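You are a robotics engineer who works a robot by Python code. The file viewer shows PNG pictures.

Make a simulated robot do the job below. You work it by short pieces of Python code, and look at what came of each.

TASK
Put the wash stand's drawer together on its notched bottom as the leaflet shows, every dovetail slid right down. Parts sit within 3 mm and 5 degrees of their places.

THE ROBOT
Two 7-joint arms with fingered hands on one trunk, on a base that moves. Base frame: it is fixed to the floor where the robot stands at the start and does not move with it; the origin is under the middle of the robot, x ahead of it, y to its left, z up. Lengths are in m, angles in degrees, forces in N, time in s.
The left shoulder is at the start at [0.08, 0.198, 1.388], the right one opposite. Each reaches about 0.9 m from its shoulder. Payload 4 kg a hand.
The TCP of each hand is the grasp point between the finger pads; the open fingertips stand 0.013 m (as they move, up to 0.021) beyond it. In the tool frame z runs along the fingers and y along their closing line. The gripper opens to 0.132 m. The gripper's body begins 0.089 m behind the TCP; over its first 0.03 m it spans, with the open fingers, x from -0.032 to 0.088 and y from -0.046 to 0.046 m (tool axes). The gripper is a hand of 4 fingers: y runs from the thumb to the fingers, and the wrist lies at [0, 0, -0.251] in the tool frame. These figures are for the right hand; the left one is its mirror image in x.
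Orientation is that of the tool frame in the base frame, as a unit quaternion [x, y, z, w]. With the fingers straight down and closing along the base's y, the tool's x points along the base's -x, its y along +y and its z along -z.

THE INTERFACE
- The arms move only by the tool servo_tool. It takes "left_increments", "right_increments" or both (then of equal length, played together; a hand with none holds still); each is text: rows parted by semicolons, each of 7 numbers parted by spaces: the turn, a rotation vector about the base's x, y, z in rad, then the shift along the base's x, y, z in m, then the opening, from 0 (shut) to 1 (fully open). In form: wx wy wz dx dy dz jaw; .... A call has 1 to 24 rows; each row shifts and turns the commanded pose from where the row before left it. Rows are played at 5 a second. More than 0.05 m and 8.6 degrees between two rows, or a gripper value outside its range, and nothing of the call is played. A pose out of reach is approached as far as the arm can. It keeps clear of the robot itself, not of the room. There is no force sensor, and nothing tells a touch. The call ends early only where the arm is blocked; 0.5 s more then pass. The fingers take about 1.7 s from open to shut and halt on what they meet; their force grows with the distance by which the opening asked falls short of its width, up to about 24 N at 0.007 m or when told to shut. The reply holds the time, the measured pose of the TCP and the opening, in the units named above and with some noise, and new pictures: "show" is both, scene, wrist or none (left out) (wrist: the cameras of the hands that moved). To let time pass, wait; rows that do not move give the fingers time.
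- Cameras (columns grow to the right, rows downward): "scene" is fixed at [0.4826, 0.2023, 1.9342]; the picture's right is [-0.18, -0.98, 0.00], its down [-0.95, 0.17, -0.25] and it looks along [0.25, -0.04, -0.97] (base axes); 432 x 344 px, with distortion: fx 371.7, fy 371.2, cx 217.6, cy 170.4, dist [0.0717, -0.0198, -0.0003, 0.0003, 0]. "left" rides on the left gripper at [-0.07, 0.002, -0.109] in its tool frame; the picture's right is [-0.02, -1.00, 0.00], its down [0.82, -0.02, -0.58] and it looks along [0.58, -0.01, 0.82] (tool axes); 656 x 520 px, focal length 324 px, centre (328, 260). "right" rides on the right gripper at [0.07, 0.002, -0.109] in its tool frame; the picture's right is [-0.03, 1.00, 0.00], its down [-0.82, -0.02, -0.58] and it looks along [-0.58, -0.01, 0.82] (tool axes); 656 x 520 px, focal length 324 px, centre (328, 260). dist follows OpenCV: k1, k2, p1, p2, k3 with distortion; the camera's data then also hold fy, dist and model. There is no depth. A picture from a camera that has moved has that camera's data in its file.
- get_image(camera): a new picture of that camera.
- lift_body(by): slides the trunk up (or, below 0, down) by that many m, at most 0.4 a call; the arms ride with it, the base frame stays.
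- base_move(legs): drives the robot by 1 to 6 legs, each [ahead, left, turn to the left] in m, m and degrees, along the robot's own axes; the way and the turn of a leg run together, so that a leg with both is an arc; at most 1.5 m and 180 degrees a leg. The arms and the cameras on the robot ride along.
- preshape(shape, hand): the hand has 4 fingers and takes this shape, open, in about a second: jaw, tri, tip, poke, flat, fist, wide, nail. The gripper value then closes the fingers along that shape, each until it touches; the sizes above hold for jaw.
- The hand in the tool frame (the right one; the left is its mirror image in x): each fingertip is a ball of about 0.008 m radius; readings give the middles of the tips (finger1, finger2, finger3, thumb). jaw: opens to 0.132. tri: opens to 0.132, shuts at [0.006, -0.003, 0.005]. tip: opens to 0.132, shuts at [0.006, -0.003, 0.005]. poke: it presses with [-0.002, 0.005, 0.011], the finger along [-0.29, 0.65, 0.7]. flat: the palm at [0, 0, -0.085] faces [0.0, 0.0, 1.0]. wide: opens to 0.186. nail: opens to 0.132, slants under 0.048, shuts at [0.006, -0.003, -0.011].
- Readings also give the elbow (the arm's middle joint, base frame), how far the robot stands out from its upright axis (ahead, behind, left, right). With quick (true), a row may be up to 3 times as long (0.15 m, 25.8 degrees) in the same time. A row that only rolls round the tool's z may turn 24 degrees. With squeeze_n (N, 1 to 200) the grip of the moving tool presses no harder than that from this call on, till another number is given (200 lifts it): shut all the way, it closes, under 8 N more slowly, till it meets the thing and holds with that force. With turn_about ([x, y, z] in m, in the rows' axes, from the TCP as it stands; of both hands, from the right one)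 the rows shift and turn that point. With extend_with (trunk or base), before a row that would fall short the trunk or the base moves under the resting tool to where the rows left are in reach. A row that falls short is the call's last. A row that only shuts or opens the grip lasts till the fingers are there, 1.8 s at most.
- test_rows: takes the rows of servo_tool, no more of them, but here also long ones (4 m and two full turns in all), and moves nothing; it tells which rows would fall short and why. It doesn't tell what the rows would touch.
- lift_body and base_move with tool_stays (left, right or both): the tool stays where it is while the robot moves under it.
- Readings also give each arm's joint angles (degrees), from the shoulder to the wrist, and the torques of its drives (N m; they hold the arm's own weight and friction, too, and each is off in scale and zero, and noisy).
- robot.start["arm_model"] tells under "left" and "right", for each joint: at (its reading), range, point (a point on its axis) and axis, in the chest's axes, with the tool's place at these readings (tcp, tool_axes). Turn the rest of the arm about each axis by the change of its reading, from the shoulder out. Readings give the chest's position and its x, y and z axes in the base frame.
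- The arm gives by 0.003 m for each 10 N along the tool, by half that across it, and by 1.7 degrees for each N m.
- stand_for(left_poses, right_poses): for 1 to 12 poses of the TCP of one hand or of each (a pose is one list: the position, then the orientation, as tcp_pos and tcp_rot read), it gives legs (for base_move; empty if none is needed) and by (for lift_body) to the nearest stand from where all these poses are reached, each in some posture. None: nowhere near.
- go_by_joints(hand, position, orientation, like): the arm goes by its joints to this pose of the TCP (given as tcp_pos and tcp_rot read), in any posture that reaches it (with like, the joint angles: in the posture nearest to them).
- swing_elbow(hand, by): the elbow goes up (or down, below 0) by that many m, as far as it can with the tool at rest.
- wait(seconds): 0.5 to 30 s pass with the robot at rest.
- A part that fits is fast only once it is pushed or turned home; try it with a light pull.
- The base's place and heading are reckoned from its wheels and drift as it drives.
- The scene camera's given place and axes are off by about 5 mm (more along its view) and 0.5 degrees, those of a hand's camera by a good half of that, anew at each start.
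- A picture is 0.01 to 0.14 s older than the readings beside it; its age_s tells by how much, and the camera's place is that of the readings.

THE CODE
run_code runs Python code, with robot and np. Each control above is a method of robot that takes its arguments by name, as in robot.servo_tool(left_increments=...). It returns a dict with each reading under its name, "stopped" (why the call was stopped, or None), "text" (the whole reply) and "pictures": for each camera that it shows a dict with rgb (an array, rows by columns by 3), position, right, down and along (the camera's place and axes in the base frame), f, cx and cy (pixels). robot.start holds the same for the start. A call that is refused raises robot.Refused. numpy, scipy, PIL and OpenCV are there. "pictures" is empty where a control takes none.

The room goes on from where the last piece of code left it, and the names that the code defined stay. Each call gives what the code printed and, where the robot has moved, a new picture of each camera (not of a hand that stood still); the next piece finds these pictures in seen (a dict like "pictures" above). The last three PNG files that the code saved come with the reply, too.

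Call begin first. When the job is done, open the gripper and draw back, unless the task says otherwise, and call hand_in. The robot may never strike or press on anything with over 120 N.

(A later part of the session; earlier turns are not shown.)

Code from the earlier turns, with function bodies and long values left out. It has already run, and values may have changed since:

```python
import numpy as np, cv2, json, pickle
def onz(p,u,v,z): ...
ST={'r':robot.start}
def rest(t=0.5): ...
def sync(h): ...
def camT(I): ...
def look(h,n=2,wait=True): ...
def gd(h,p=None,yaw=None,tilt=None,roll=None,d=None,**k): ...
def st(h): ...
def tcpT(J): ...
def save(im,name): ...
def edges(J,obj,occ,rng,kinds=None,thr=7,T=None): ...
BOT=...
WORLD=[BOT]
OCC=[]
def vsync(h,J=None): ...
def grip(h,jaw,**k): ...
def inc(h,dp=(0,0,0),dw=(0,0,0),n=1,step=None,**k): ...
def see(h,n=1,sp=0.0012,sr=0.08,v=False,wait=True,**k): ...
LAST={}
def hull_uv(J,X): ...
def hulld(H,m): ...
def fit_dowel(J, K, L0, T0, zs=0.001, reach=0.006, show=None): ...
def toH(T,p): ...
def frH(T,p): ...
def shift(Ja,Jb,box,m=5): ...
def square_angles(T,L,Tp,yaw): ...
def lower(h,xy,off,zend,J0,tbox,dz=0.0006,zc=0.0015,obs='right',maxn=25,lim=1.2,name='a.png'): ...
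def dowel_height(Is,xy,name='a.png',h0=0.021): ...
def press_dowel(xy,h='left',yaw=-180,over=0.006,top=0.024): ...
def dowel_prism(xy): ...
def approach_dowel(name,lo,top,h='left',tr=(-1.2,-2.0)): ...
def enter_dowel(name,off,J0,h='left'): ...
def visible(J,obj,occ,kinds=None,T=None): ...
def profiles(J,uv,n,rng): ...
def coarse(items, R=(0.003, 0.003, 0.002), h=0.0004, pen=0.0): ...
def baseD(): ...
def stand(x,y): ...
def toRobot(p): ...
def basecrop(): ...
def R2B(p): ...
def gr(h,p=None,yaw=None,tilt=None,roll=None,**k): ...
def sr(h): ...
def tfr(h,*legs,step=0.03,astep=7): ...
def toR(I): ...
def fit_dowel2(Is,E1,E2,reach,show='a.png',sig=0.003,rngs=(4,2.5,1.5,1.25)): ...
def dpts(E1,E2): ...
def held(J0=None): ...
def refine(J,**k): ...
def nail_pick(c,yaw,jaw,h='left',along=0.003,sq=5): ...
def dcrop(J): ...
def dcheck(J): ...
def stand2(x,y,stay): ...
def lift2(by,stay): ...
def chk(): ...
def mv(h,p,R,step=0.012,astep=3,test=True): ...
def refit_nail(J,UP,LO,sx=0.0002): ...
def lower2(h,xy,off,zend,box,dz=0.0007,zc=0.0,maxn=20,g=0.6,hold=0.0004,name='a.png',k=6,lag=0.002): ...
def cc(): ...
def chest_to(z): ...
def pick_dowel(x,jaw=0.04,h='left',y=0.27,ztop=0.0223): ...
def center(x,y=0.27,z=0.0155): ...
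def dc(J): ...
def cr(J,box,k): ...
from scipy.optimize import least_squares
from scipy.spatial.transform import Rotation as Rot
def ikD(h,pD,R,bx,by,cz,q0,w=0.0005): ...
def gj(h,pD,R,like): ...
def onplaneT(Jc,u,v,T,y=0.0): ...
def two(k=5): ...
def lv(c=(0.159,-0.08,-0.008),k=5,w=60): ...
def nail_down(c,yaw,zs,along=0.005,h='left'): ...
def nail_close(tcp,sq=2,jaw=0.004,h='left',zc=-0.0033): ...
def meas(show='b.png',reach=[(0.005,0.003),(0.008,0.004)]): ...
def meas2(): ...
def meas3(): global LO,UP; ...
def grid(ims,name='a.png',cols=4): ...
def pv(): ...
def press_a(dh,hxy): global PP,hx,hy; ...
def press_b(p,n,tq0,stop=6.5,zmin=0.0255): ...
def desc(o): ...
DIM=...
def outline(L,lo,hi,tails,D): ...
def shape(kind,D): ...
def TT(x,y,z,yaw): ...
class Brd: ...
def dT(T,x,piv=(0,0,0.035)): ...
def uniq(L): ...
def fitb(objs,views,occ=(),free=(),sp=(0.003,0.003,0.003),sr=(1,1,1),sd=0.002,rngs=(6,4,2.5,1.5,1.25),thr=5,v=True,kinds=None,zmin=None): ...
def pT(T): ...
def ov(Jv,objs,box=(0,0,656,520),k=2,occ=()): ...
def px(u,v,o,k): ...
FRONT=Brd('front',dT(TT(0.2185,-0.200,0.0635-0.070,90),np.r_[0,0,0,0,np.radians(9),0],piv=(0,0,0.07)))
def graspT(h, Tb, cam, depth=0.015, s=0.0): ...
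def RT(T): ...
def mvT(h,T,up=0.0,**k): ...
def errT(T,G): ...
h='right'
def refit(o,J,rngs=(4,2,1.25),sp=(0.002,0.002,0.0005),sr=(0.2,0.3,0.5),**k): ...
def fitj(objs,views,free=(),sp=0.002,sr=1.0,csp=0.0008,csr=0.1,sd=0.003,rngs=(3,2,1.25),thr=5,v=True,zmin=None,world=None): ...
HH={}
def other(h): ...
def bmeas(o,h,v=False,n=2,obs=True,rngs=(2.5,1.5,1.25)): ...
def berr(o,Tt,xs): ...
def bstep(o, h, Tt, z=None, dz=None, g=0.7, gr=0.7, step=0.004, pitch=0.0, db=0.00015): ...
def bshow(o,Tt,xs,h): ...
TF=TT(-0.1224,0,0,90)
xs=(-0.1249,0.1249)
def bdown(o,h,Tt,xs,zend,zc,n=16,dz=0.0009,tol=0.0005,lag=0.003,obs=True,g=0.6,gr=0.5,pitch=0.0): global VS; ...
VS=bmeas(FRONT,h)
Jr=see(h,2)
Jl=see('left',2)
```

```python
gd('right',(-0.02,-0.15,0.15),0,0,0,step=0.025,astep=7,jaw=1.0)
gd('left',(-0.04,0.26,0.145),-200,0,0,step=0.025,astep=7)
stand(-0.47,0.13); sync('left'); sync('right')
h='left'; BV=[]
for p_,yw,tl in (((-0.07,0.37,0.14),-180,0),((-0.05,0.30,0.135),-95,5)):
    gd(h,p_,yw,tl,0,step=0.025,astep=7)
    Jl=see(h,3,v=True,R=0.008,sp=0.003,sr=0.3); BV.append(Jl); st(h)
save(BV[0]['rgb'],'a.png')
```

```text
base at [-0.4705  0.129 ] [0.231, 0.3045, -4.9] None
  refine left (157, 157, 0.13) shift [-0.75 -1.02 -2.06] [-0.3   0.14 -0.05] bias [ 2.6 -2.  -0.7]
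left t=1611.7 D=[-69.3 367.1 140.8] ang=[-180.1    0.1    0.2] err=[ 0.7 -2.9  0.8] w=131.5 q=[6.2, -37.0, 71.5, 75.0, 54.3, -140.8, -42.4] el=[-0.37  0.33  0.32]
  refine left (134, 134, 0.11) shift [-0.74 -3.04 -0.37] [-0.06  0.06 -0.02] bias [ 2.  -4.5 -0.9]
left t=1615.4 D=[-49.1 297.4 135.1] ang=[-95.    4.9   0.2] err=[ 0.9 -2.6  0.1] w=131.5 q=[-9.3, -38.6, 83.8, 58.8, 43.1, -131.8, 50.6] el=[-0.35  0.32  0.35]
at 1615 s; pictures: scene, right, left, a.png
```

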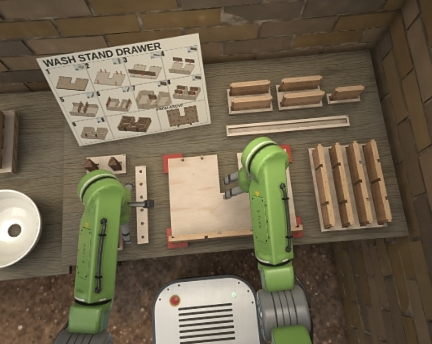

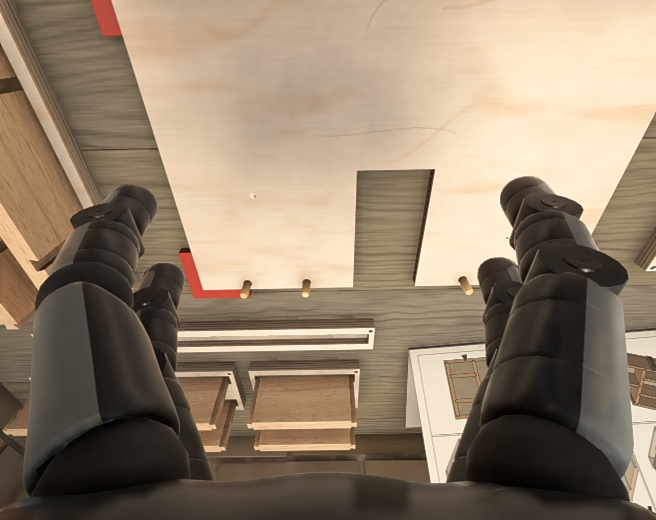

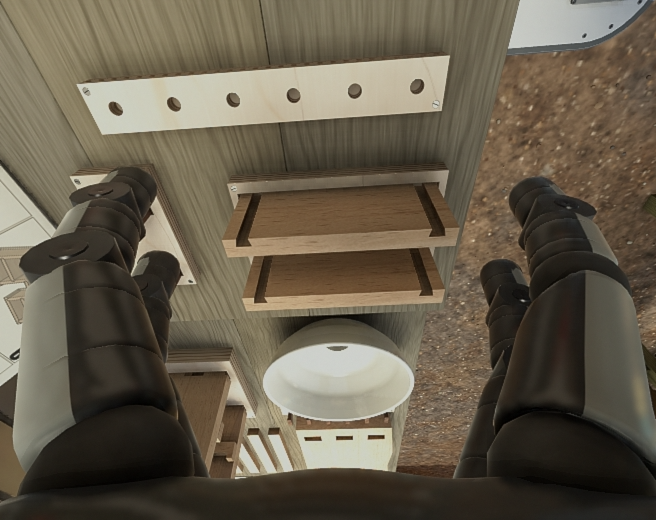

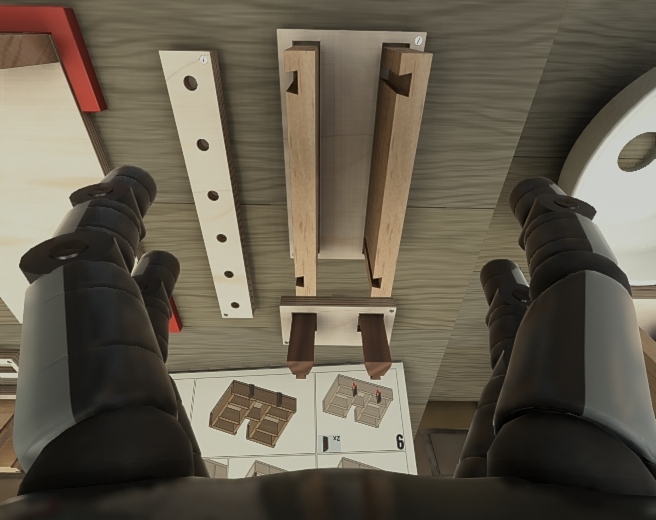

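```python
def init2(Jv,a,b,z=0.066):
    A=onz(Jv,*a,z); B=onz(Jv,*b,z); c=(A+B)/2; d=B-A
    print(np.round(A,4),np.round(B,4),round(float(np.linalg.norm(d)),4))
    return TT(c[0],c[1],z-0.070,np.degrees(np.arctan2(d[1],d[0])))
BK1=Brd('back',init2(BV[0],(298,51),(306,297)),'back1'); BK2=Brd('back',init2(BV[0],(418.5,53),(380,297)),'back2')
r=fitb([BK1,BK2],BV,zmin=0.008,sr=(3,0.5,1),rngs=(6,4,2.5))
r=fitj([BK1,BK2],BV,zmin=0.008,free=('Lb',),sr=(3,0.5,1))
save(ov(BV[0],[BK1,BK2],(260,20,460,320),4),'a.png'); save(ov(BV[1],[BK1,BK2],(210,160,470,320),5),'b.png')
```

```text
[-0.1267  0.3475  0.066 ] [0.0271 0.348  0.066 ] 0.1538
[-0.1269  0.404   0.066 ] [0.0259 0.4029 0.066 ] 0.1528
  fit n=749 inl=622 med=0.20 [129, 194, 209, 217]
   back1 p=[-50.   346.34  -6.4 ] yaw=-0.06 pitch=-0.04 roll=-0.97 sd [0.06 0.12 0.08] [0.2  0.08 0.04]
   back2 p=[-50.03 403.16  -6.37] yaw=-0.13 pitch=-0.01 roll=-0.40 sd [0.05 0.12 0.09] [0.21 0.08 0.05]
  fit n=1066 inl=1008 med=0.13 [(0, 0, 134), (0, 1, 205), (0, -1, 187), (1, 0, 190), (1, 1, 216), (1, -1, 134)] cam [[-0.2, -0.4, -0.5], [0.1, 0.4, -0.2]]
   back1 p=[-50.   347.01  -6.24] yaw=-0.01 pitch=-0.00 roll=-0.23 sd [0.12 0.11 0.19] [0.19 0.09 0.05]
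   back2 p=[-50.04 403.29  -6.35] yaw=-0.08 pitch=-0.02 roll=0.06 sd [0.12 0.12 0.23] [0.17 0.09 0.05]
   {'Lb': (154.03, 0.12)}
at 1615 s; pictures: a.png, b.png
```

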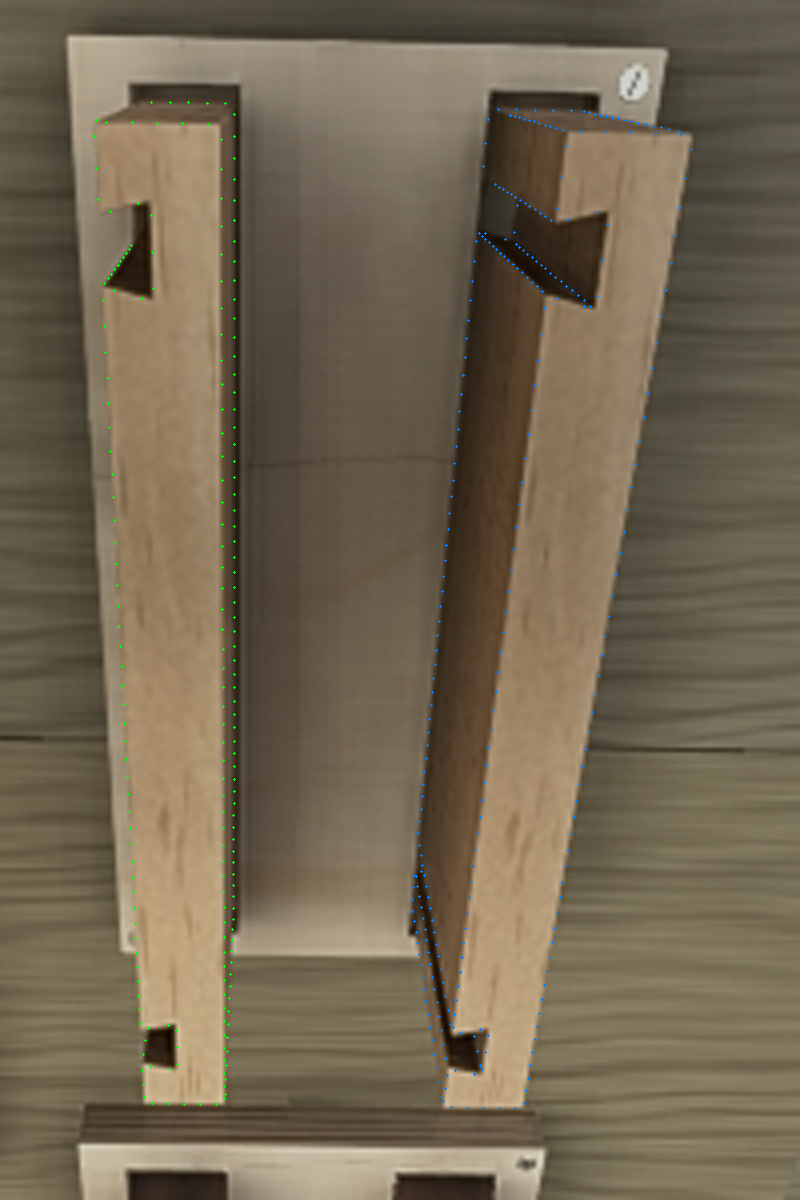

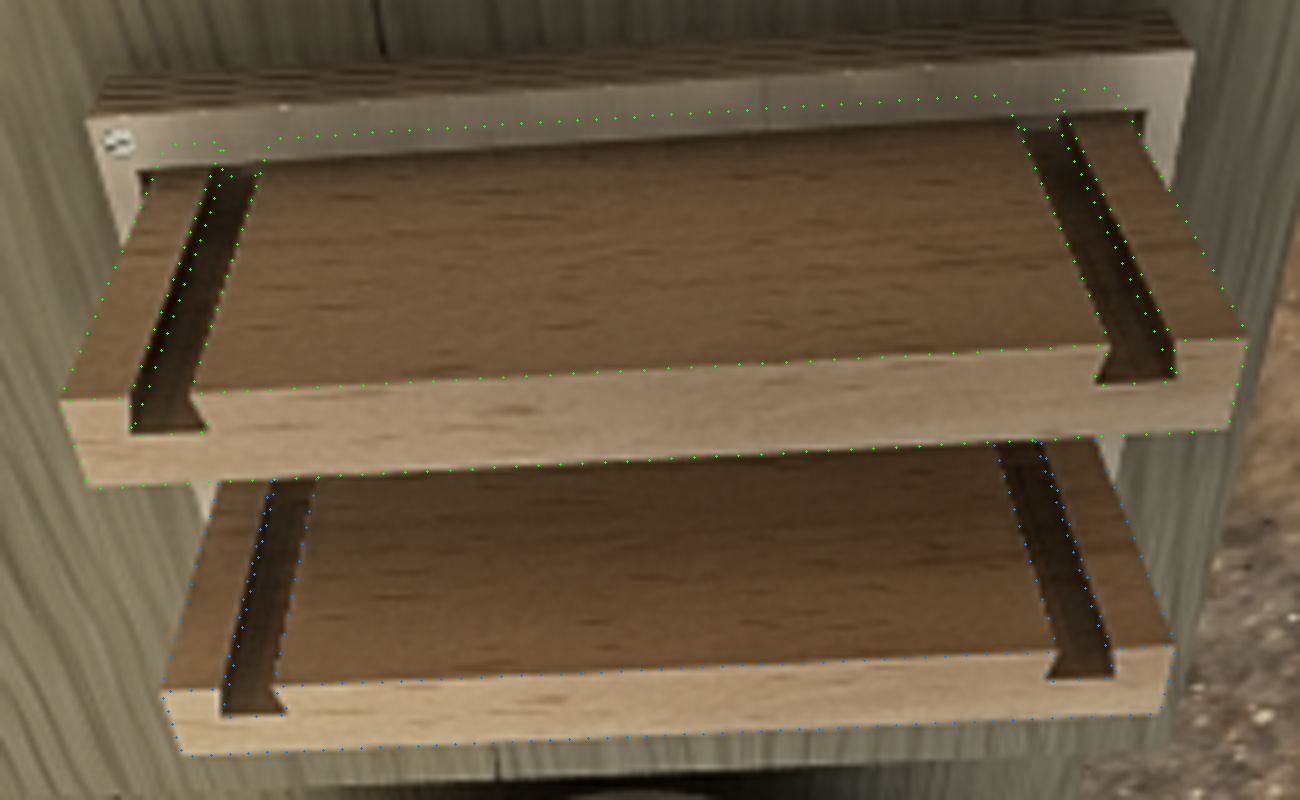

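```python
DIM['Lb']=0.1541; BK1.build(); BK2.build()
def approach_board(h,o,cam,yaw,depth=0.012,jaw=0.19,s=0.0,occ=(),R=0.004):
    G=graspT(h,o.T,cam,depth,s); p=G[:3,3]-0.055*G[:3,2]
    gd(h,p,yaw,0,0,step=0.025,astep=7,jaw=jaw)
    for up,stp in ((0.045,0.008),(0.02,0.008),(0.008,0.005),(0.0,0.004)):
        J=see(h,2,R=R,sp=0.002,sr=0.2) if up>0.04 else see(h,2)
        refit(o,J,zmin=0.008,occ=occ,v=(up>0.04),rngs=(6,4,2,1.25) if up>0.04 else (3,1.5,1.25)); vsync(h,J); G=graspT(h,o.T,cam,depth,s)
        mvT(h,G,up,step=stp)
    J=see(h,2); refit(o,J,zmin=0.008,occ=occ,v=False,rngs=(3,1.5,1.25)); G=graspT(h,o.T,cam,depth,s)
    e,w=errT(tcpT(J),G); print('grasp err',np.round(e*1000,2),np.round(np.degrees(w),2)); st(h)
    return J
def take_board(h,o,up=0.03,occ=()):
    grip(h,0.0,squeeze_n=200); rest(0.8)
    J=see(h,2); refit(o,J,zmin=0.008,occ=occ,v=False); HH[h]=np.linalg.inv(tcpT(J))@o.T; print('held',pT(HH[h]),ST['r'][h+'_width'])
    if not any(o is a for a in OCC): OCC.append(o)
    inc(h,tuple(o.T[:3,2]*up),step=0.005)
    J=look(h,2); o.T=tcpT(J)@HH[h]; J=see(h,2); o.T=tcpT(J)@HH[h]; refit(o,J,sp=0.002,sr=(1,1,1),occ=occ,v=False); HH[h]=np.linalg.inv(tcpT(J))@o.T; print('lifted',pT(HH[h]),pT(o.T))
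    vsync(h,J); return J
stand(-0.49,0.13); sync('left'); sync('right')
J=approach_board('left',BK1,-1,-180,depth=0.013,occ=[BK2],R=0.007)
```

```text
base at [-0.4873  0.1313] [0.2145, 0.3085, -5.0] None
  fit n=145 inl=140 med=0.12 [145]
   back1 p=[-50.51 347.48  -5.49] yaw=-0.07 pitch=-0.31 roll=-0.10 sd [0.15 0.09 0.28] [0.15 0.22 0.04]
grasp err [ 0.01  0.91 -0.45] [-0.1   0.35  0.43]
left t=1626.6 D=[-52.1 350.   56.8] ang=[-180.1    1.1   -0.1] err=[-1.9  2.1 -0.3] w=24.3 q=[2.7, -24.4, 55.4, 70.3, 43.7, -124.5, -49.7] el=[-0.37  0.33  0.28]
at 1627 s; pictures: scene, right, left
```

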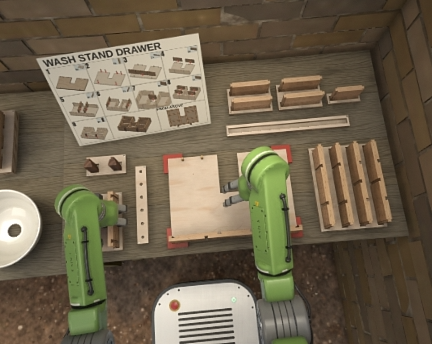

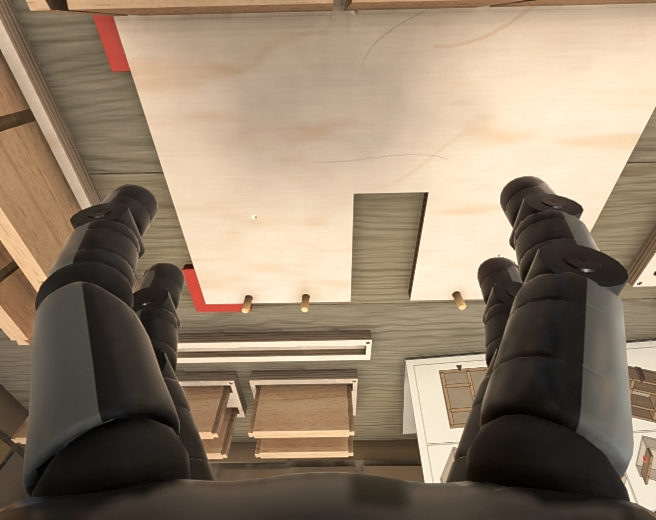

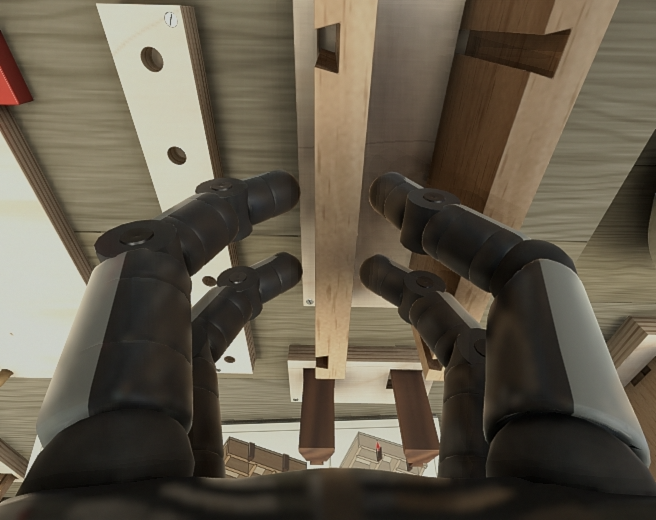

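```python
h='left'
J=take_board(h,BK1,0.03,occ=[BK2])
gd(h,(-0.05,0.347,0.15),-180,0,0,step=0.012)
gd(h,(0.0,0.26,0.15),-200,0,0,step=0.02,astep=5)
stand(-0.43,0.09); sync('left'); sync('right')
gd('right',(0.06,-0.11,0.11),72,-15,0,step=0.025,astep=7)
gd(h,(0.10,0.13,0.145),-270,0,0,step=0.02,astep=5)
gd(h,(0.1224,0.1087,0.115),-270,0,0,step=0.012); st(h)
gd('right',(0.065,-0.10,0.085),72,-20,0,step=0.015,astep=5)
J=look(h,2); BK1.T=tcpT(J)@HH[h]; J=see(h,2,v=True,R=0.008,sp=0.003,sr=0.3); BK1.T=tcpT(J)@HH[h]
Jr=see('right',2,v=True,R=0.008,sp=0.003,sr=0.3)
r=fitj([BK1],[J,Jr],rngs=(5,3,2,1.25)); HH[h]=np.linalg.inv(tcpT(J))@BK1.T; print(pT(HH[h]))
save(ov(Jr,[BK1],(200,180,460,460),4),'a.png')
```

```text
held p=[ 0.16  1.03 61.51] yaw=-0.38 pitch=-0.25 roll=179.93 0.0099
lifted p=[ 0.27  1.79 61.69] yaw=-0.98 pitch=0.06 roll=179.68 p=[-48.86 346.15  25.22] yaw=0.48 pitch=-1.16 roll=-0.33
base at [-0.4307  0.0901] [0.2667, 0.2618, -5.1] None
left t=1644.6 D=[118.6 110.4 117.6] ang=[-270.1    0.1   -0.4] err=[-3.8  1.7  2.6] w=10.0 q=[-21.2, 14.9, 38.1, 51.7, 48.6, -132.1, -111.1] el=[-0.17  0.22  0.33]
  refine left (27, 29, 0.09) shift [-1.68 -1.95 -0.88] [ 0.1   0.07 -0.02] bias [ 1.6 -3.2  0.7]
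  refine right (206, 207, 0.1) shift [-1.69 -1.75  0.34] [ 0.01 -0.05 -0.08] bias [-1.8 -4.3  0.2]
  fit n=624 inl=584 med=0.14 [(0, 0, 100), (0, -1, 74), (1, 0, 225), (1, -1, 225)] cam [[-0.3, -0.0, -0.7], [-0.0, 0.1, -0.2]]
   back1 p=[118.62 106.51  55.69] yaw=-89.82 pitch=0.78 roll=0.90 sd [0.18 0.25 0.14] [0.07 0.13 0.06]
p=[-0.65 -0.11 60.48] yaw=-0.74 pitch=-0.80 roll=-179.02
at 1647 s; pictures: scene, right, left, a.png
```

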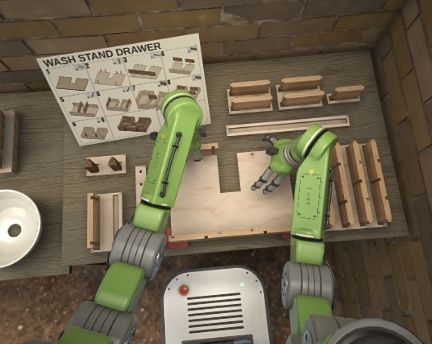

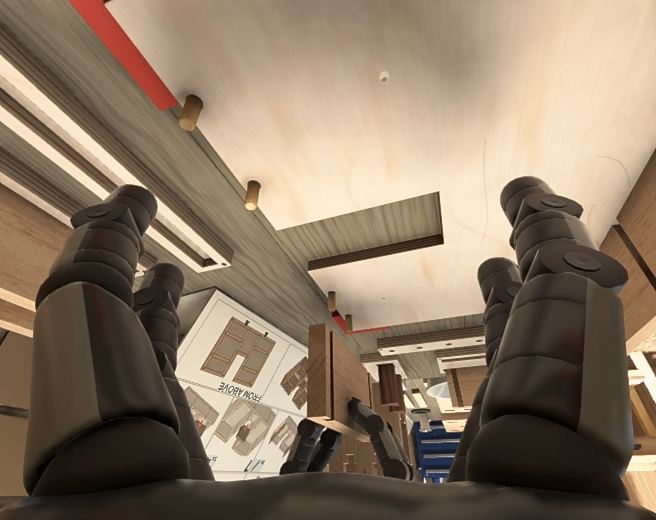

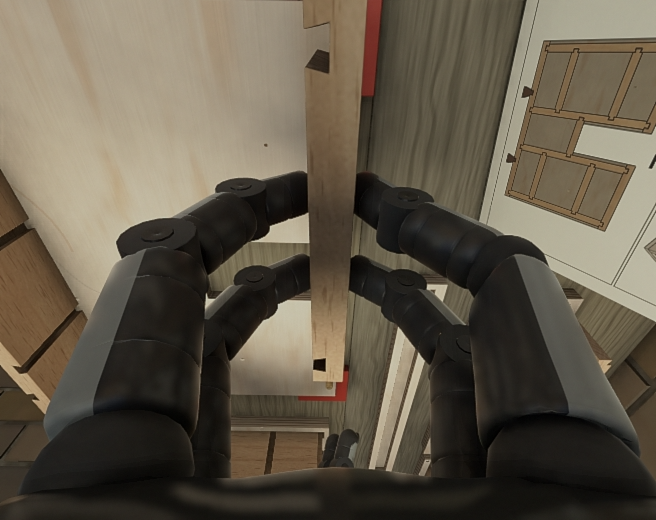

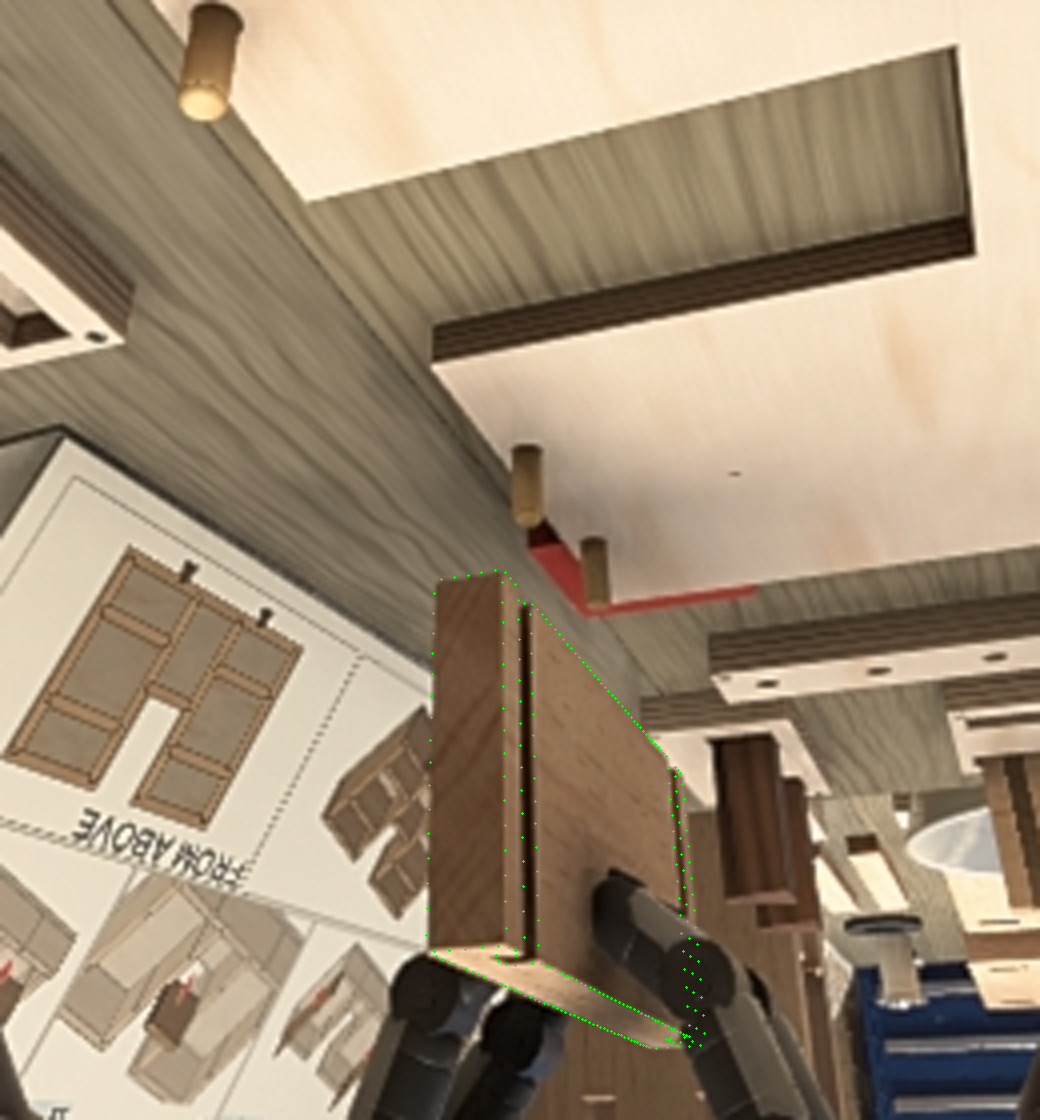

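```python
LAST[h]=J; TBL=TT(0.1224,0.1087,0,-90); xs=(-0.03,0.03)
def bapproach(o,h,Tt,xs,zs,pitch=0.0):
    global VS
    bshow(o,Tt,xs,h)
    for i,z in enumerate(zs):
        g=1.0 if i==0 else 0.75
        bstep(o,h,Tt,z=z,g=g,gr=g,pitch=pitch,step=0.006); VS=bmeas(o,h); bshow(o,Tt,xs,h)
bapproach(BK1,h,TBL,xs,(0.038,0.029,0.0255,0.0235))
print(bdown(BK1,h,TBL,xs,0.016,0.0198))
```

```text
[[-3.87, -2.19, 56.1], [-3.69, -2.18, 55.27]] roll 0.90 [15.5 11.4  7.1]
   [[0.24, -0.48, 36.93], [0.67, -0.48, 36.92]] roll -0.00 [15.9 11.4  7.1]
   [[-0.56, -0.03, 29.05], [-0.66, -0.03, 29.05]] roll -0.04 [16.1 11.1  7.1]
   [[0.31, -0.02, 25.8], [0.2, -0.02, 25.82]] roll -0.01 [16.1 11.8  7.4]
   [[-0.29, -0.01, 23.5], [-0.44, -0.01, 23.49]] roll 0.00 [16.1 11.   6.9]
   [[-0.31, 0.56, 22.27], [0.07, 0.56, 22.26]] roll -0.08 [15.9 11.   6.8]
   [[0.95, 0.76, 21.05], [1.31, 0.77, 21.06]] roll -0.08 [16.  11.3  7.5]
   [[0.32, -0.16, 20.95], [0.16, -0.16, 20.89]] roll -0.11 [16.  11.3  7.1]
   [[-0.13, 0.13, 20.31], [-0.29, 0.13, 20.22]] roll 0.32 [15.8 11.2  7. ]
   [[0.44, -0.48, 18.81], [-0.21, -0.48, 18.92]] roll 0.11 [16.1 10.9  6.6]
   [[0.46, -0.83, 18.54], [0.32, -0.83, 18.66]] roll 0.05 [15.6 11.2  7.4]
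   [[-0.13, 0.09, 17.26], [-0.25, 0.09, 17.36]] roll 0.13 [16.4 11.4  7.1]
   [[-0.26, 0.57, 17.37], [-0.34, 0.57, 17.45]] roll -0.18 [15.4 10.6  7. ]
   [[-0.25, 0.12, 15.82], [-0.16, 0.12, 15.54]] roll -0.07 [16.  11.2  6.8]
there
at 1661 s; pictures: scene, left
```

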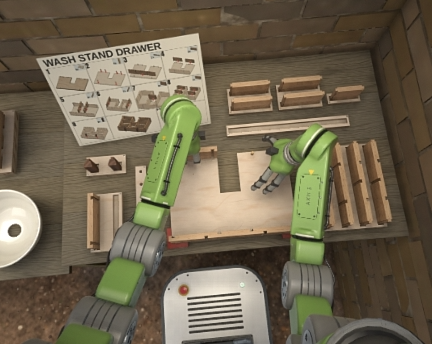

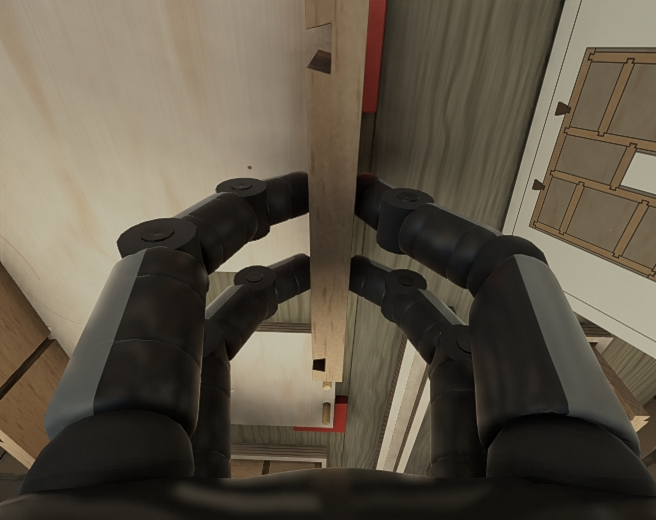

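```python
print(bdown(BK1,h,TBL,xs,0.0004,0.03,n=16,dz=0.0025,lag=0.008,g=0.4,gr=0.5))
def seat_release(o,h,Tt,xs,push=0.009,jaw=0.2,up=0.05):
    global VS
    inc(h,(0,0,-push),n=4); VS=bmeas(o,h); E,_=bshow(o,Tt,xs,h)
    if E[:,2].max()>0.0012: print('NOT DOWN'); return False
    inc(h,(0,0,push),n=3)
    grip(h,jaw); inc(h,(0,0,up),step=0.008)
    Jo=see(h,2); Jb=see(other(h),2); VS=[Jo,Jb]
    fitj([o],VS); bshow(o,Tt,xs,h)
    OCC[:]=[a for a in OCC if a is not o]
    if not any(a is o for a in WORLD): WORLD.append(o)
    return True
if berr(BK1,TBL,xs)[0][:,2].max()<0.001: print(seat_release(BK1,h,TBL,xs))
save(ov(VS[1],[BK1],(200,180,460,460),4),'a.png')
```

```text
[[0.11, 0.56, 13.45], [0.09, 0.56, 13.44]] roll -0.26 [16.  11.1  7. ]
   [[0.18, 0.32, 10.46], [0.2, 0.32, 10.52]] roll -0.01 [16.2 10.8  7. ]
   [[-0.54, -0.49, 8.41], [-0.45, -0.49, 8.4]] roll 0.12 [15.4 10.9  7.5]
   [[-0.51, -0.6, 6.33], [-0.43, -0.6, 6.15]] roll 0.05 [15.8 10.9  7.2]
   [[-0.27, -0.65, 2.97], [-0.26, -0.65, 3.27]] roll -0.16 [16.  10.8  7. ]
   [[-0.3, -0.41, 0.42], [-0.24, -0.41, 0.56]] roll 0.52 [14.8 10.8  6.8]
   [[-0.25, -0.45, 0.06], [-0.18, -0.45, 0.1]] roll 0.09 [13.8  9.2  5.9]
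there
   [[0.0, -0.41, 0.17], [0.08, -0.41, 0.27]] roll -1.13 [8.8 4.6 2.6]
  fit n=669 inl=636 med=0.13 [(0, 0, 112), (0, -1, 97), (1, 0, 253), (1, -1, 207)] cam [[-0.3, 0.2, -0.4], [-0.1, 0.1, -0.1]]
   back1 p=[122.41 108.48  -0.07] yaw=-90.08 pitch=-0.03 roll=0.25 sd [0.16 0.19 0.15] [0.09 0.13 0.05]
   [[0.06, -0.22, -0.09], [-0.03, -0.22, -0.05]] roll 0.25 [15.7 11.1  6.7]
True
at 1675 s; pictures: scene, left, a.png
```

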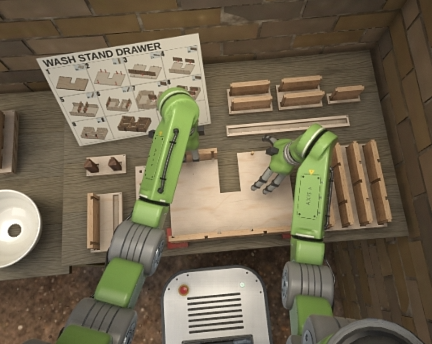

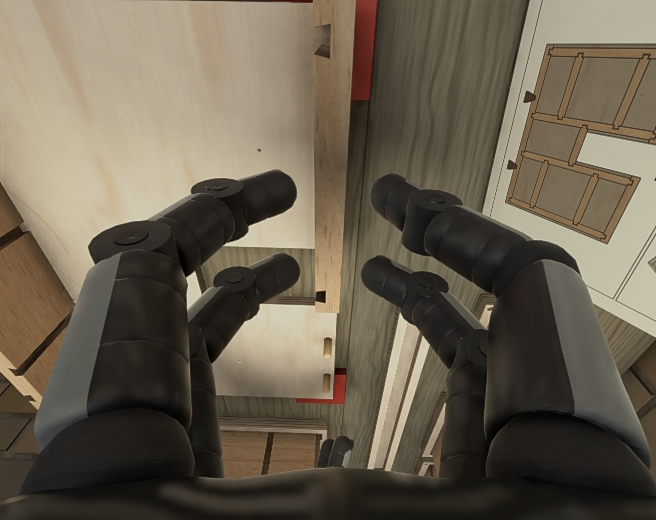

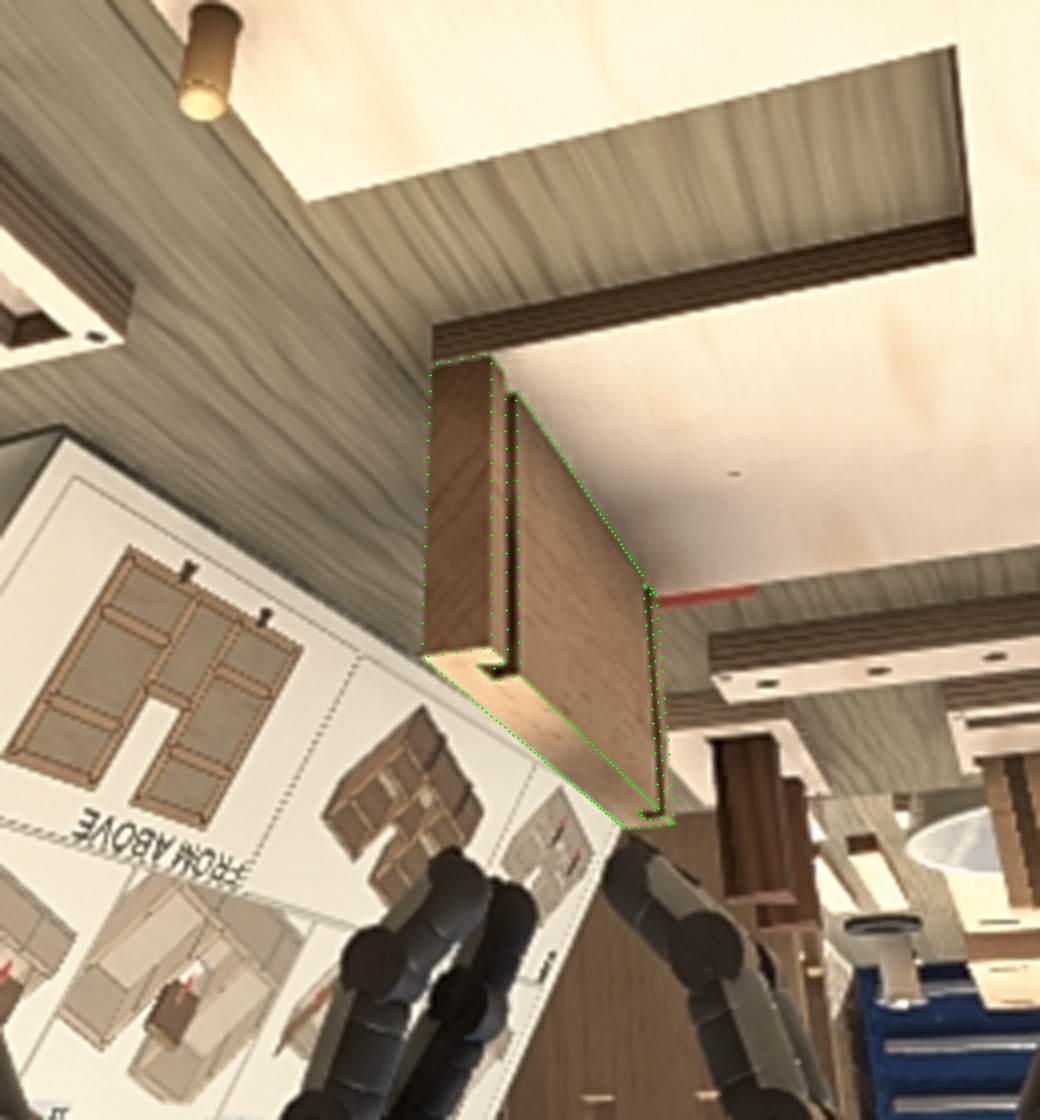

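```python
gd('right',(0.04,-0.12,0.14),72,-10,0,step=0.025,astep=6)
gd(h,(0.05,0.22,0.145),-200,0,0,step=0.025,astep=7)
stand(-0.50,0.17); sync('left'); sync('right')
J=approach_board('left',BK2,-1,-180,depth=0.015,jaw=0.21,R=0.008)
```

```text
base at [-0.5015  0.1656] [0.2038, 0.344, -5.0] None
  fit n=103 inl=99 med=0.20 [103]
   back2 p=[-49.66 404.03  -5.65] yaw=0.01 pitch=-0.57 roll=0.05 sd [0.17 0.13 0.3 ] [0.2  0.23 0.05]
grasp err [ 0.94 -0.25  0.16] [ 0.01  0.2  -0.11]
left t=1688.5 D=[-53.8 407.2  53.4] ang=[-179.3    1.    -0.1] err=[-2.4  3.4 -0.6] w=29.3 q=[5.9, -22.8, 56.8, 66.1, 42.7, -122.8, -53.3] el=[-0.36  0.37  0.29]
at 1689 s; pictures: scene, right, left
```

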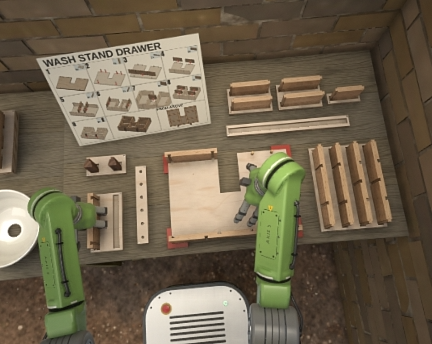

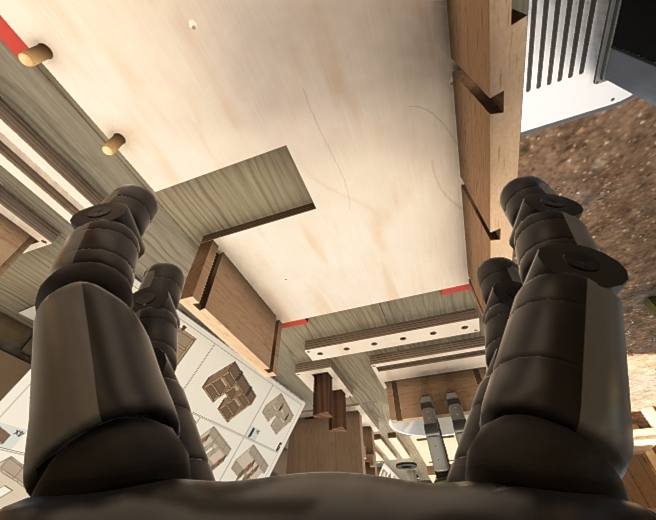

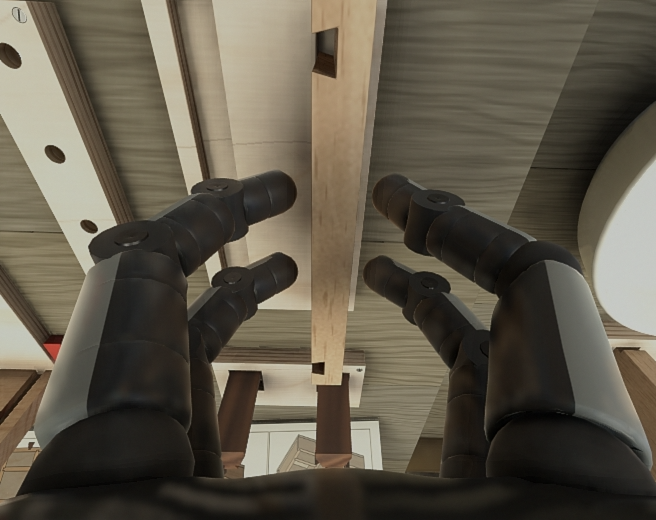

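```python
J=take_board(h,BK2,0.03)
gd(h,(-0.05,0.403,0.15),-180,0,0,step=0.012)
gd(h,(-0.03,0.29,0.152),-215,0,0,step=0.02,astep=5); sr('left'); sr('right')
stand(-0.50,0.0); stand(-0.41,-0.10); sync('left'); sync('right')
gd('right',(0.06,-0.31,0.12),72,-15,0,step=0.025,astep=7)
gd(h,(0.10,-0.07,0.15),-270,0,0,step=0.02,astep=5)
gd(h,(0.1224,-0.1087,0.148),-270,0,0,step=0.012)
J=look(h,2); BK2.T=tcpT(J)@HH[h]; J=see(h,2,v=True,R=0.008,sp=0.003,sr=0.3); BK2.T=tcpT(J)@HH[h]
gd('right',(0.06,-0.31,0.10),72,-18,0,step=0.015,astep=5)
Jr=see('right',2,v=True,R=0.008,sp=0.003,sr=0.3)
r=fitj([BK2],[J,Jr],rngs=(5,3,2,1.25)); HH[h]=np.linalg.inv(tcpT(J))@BK2.T; print(pT(HH[h]))
save(ov(Jr,[BK2,BK1],(200,200,460,480),4),'a.png')
```

```text
held p=[ 1.    0.23 58.96] yaw=-0.24 pitch=0.16 roll=-179.95 0.012
lifted p=[ 0.35 -0.82 58.22] yaw=-0.34 pitch=-0.25 roll=-179.04 p=[-50.12 404.54  24.98] yaw=0.49 pitch=-0.81 roll=0.94
left 1697.9 R [470.1 124.4 984.7] [-215.4   -0.1   -0. ] [-11.1, -19.7, 71.8, 59.9, 58.6, -146.2, -55.6] el [0.18 0.18 1.16] chest 1.3889 w 0.0121 [0.557, 0.275, 0.277, 0.325]
right 1697.9 R [ 468.7 -212.3  973. ] [ 71.3 -10.2   0.1] [8.7, -22.8, 68.1, 66.6, 135.8, 141.2, -41.1] el [ 0.16 -0.21  1.14] chest 1.3889 w 0.1313 [0.557, 0.275, 0.277, 0.325]
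base at [-0.5003  0.0034] [0.1887, 0.1825, -5.0] None
base at [-0.4057 -0.0995] [0.2725, 0.0706, -4.7] None
  refine left (27, 29, 0.09) shift [-0.01 -2.85 -1.23] [-0.06 -0.03 -0.16] bias [ 2.  -2.8 -0.2]
  refine right (154, 177, 0.18) shift [-2.39 -1.29  0.33] [ 0.07 -0.07 -0.15] bias [-4.  -5.7  0.6]
  fit n=659 inl=570 med=0.22 [(0, 0, 109), (0, -1, 83), (1, 0, 178), (1, -1, 289)] cam [[-3.5, 0.8, 0.7], [0.7, -0.0, -0.4]]
   back2 p=[ 120.54 -110.54   88.82] yaw=-89.39 pitch=1.02 roll=0.02 sd [0.21 0.31 0.19] [0.12 0.11 0.06]
p=[-0.03 -0.   58.31] yaw=-1.05 pitch=-0.93 roll=-179.70
at 1709 s; pictures: scene, right, left, a.png
```

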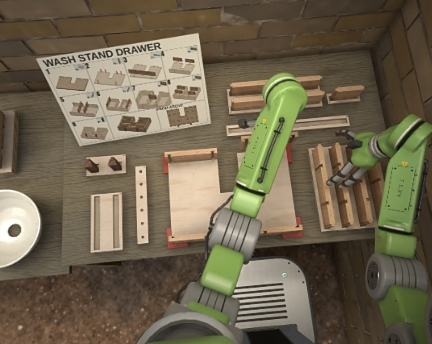

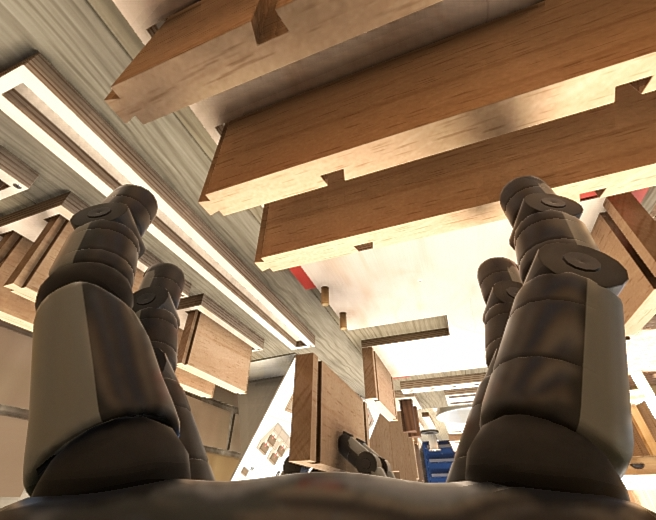

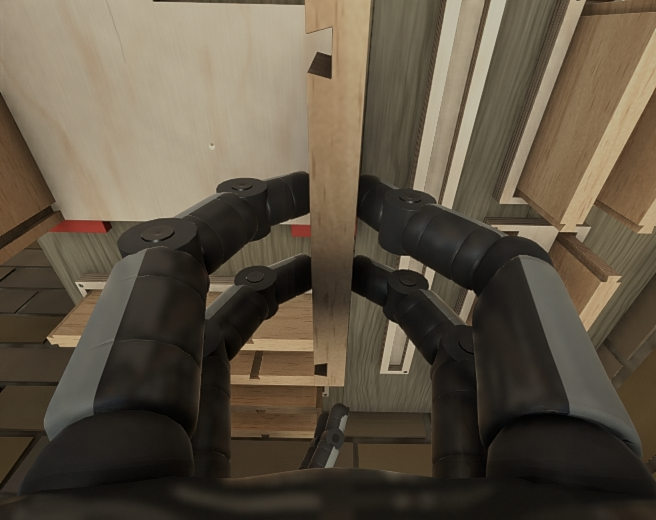

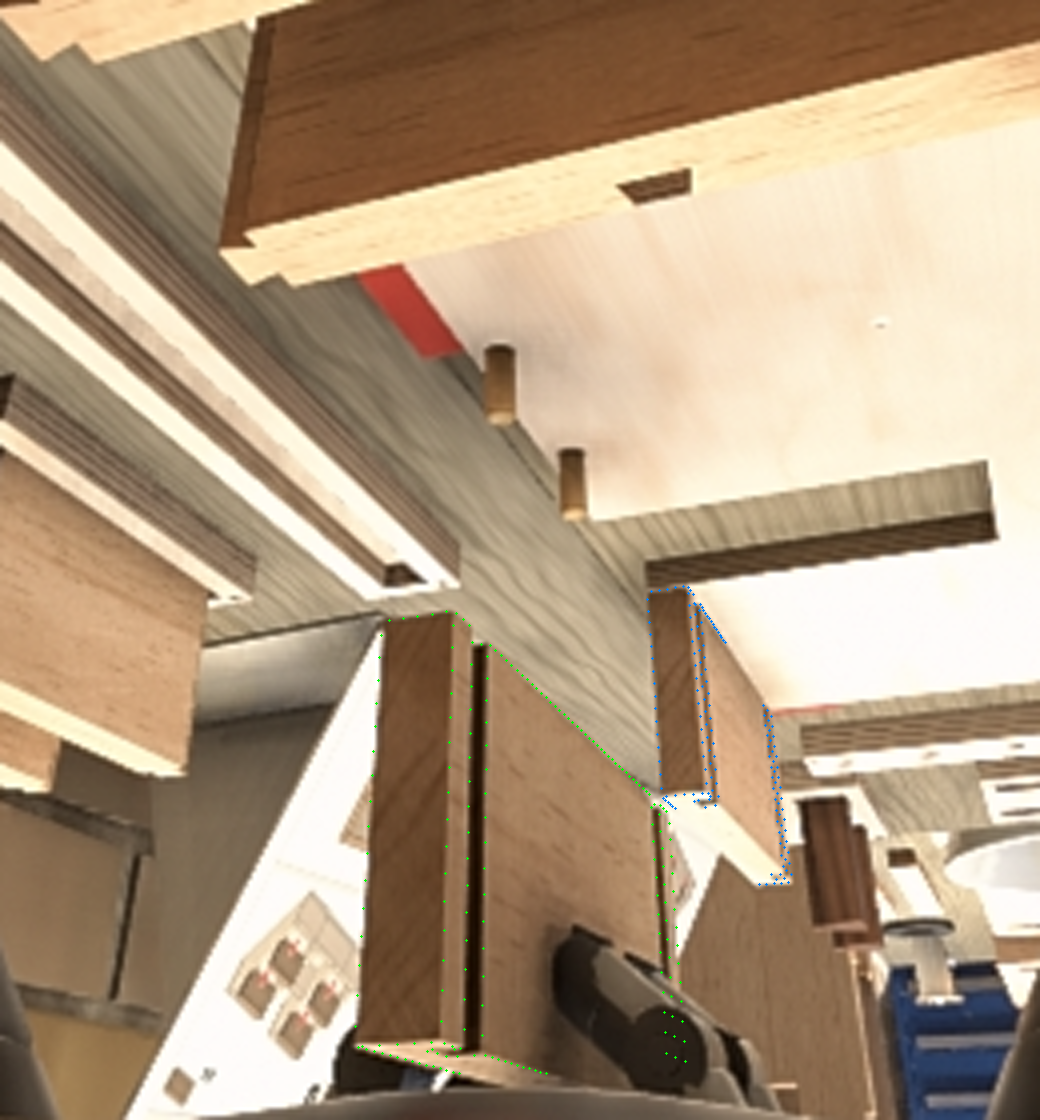

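```python
def putT(Jv,T): Jv['position']=T[:3,3].copy(); Jv['right']=T[:3,0].copy(); Jv['down']=T[:3,1].copy(); Jv['along']=T[:3,2].copy()
CORR={'left':np.zeros(6),'right':np.zeros(6)}; PIV=(0,0,0.12)
def look2(h,n=2,wait=True):
    J=dict(look(h,n,wait)); J['raw']=camT(J); putT(J,dT(J['raw'],CORR[h],piv=PIV)); J['hand']=h; return J
def learn(J,g=0.6):
    T=camT(J); T0=J['raw']; pv_=np.array(PIV)
    x=np.r_[frH(T,pv_)-frH(T0,pv_),Rot.from_matrix(T[:3,:3]@T0[:3,:3].T).as_rotvec()]
    CORR[J['hand']]+=g*(x-CORR[J['hand']]); LAST[J['hand']]=J
def camfit(J,rngs,csp,csr,v=False):
    C0=camT(J); x=np.zeros(6); sig=np.r_[[csp]*3,[np.radians(csr)]*3]; oc=uniq(WORLD+OCC)
    for rng in rngs:
        W=[]
        for o in WORLD:
            idx,uv,nr=edges(J,o,oc,rng,thr=7)
            if len(idx): W.append((o.pts()[0][idx],uv,nr))
        if not W: return 0
        X,uv,nr=[np.vstack([w[i] for w in W]) for i in range(3)]
        def raw(x):
            C=dT(C0,x,piv=PIV); Q=(X-C[:3,3])@C[:3,:3]
            return ((np.c_[J['f']*Q[:,0]/Q[:,2]+J['cx'],J['f']*Q[:,1]/Q[:,2]+J['cy']]-uv)*nr).sum(1)
        c=max(0.4,rng/5)
        def res(x):
            r=raw(x); return np.r_[np.sign(r)*c*np.sqrt(np.log1p((r/c)**2))/0.6,x/sig]
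        x=least_squares(res,x,x_scale=sig).x; putT(J,dT(C0,x,piv=PIV))
    r=raw(x)
    if v: print('  cam',J['hand'],len(r),(np.abs(r)<0.6).sum(),'%.2f'%np.median(np.abs(r)),np.round(x[:3]*1000,2),np.round(np.degrees(x[3:]),2))
    return (np.abs(r)<0.6).mean()
def see2(h,n=2,big=False,v=False,wait=True,held=None):
    J=look2(h,n,wait)
    if held is not None: held.T=tcpT(J)@HH[h]
    if big:
        best=None; C0=camT(J)
        for d in ((0,0),(0.004,0),(-0.004,0),(0,0.004),(0,-0.004)):
            putT(J,dT(C0,np.r_[d,0,0,0,0],piv=PIV))
            if held is not None: held.T=tcpT(J)@HH[h]
            q=camfit(J,(7,4,2.5,1.5),0.004,0.3)
            if best is None or q>best[0]+0.01: best=(q,camT(J))
            if q>0.88: break
        putT(J,best[1])
        if held is not None: held.T=tcpT(J)@HH[h]
        camfit(J,(2,1.25),0.001,0.1,v)
    else: camfit(J,(3.5,2,1.25),0.0012,0.1,v)
    if held is not None: held.T=tcpT(J)@HH[h]
    learn(J,1.0 if big else 0.6); return J
def bmeas(o,h,v=False,n=2,obs=True,rngs=(2.5,1.5,1.25)):
    Jo=see2(h,n,held=o); vs=[Jo]
    if obs: vs.append(see2(other(h),n,wait=False))
    fitj([o],vs,v=v,rngs=rngs,sp=0.0012,sr=0.5)
    HH[h]=np.linalg.inv(tcpT(Jo))@o.T
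    for a in vs: learn(a,0.5)
    return vs
WL=[Brd(k,TT(-0.005,y,-0.0063,0),n) for k,y,n in (('side',-0.272,'side1'),('side',-0.324,'side2'),('inner',-0.376,'inner1'),('inner',-0.428,'inner2'))]
OCC+=WL
Jr=see2('right',2,big=True,v=True); J=see2('left',2,big=True,v=True,held=BK2)
r=fitj([BK2],[J,Jr],rngs=(5,3,2,1.25)); HH[h]=np.linalg.inv(tcpT(J))@BK2.T; print(pT(HH[h])); learn(J,1); learn(Jr,1)
save(ov(Jr,[BK2,BOT,WL[0],WL[1]],k=2),'a.png')
```

```text
cam right 257 220 0.26 [-0.21  0.32  0.28] [-0.05  0.03 -0.04]
  cam left 85 82 0.08 [ 0.03 -0.16  0.03] [-0.   -0.   -0.04]
  fit n=622 inl=544 med=0.20 [(0, 0, 107), (0, -1, 83), (1, 0, 175), (1, -1, 257)] cam [[-1.6, -0.8, -1.5], [0.4, -0.3, 0.4]]
   back2 p=[ 120.68 -109.55   89.02] yaw=-89.24 pitch=0.93 roll=0.01 sd [0.22 0.32 0.2 ] [0.12 0.11 0.06]
p=[-0.05  0.04 58.33] yaw=-1.03 pitch=-0.97 roll=-179.73
at 1710 s; pictures: scene, a.png
```

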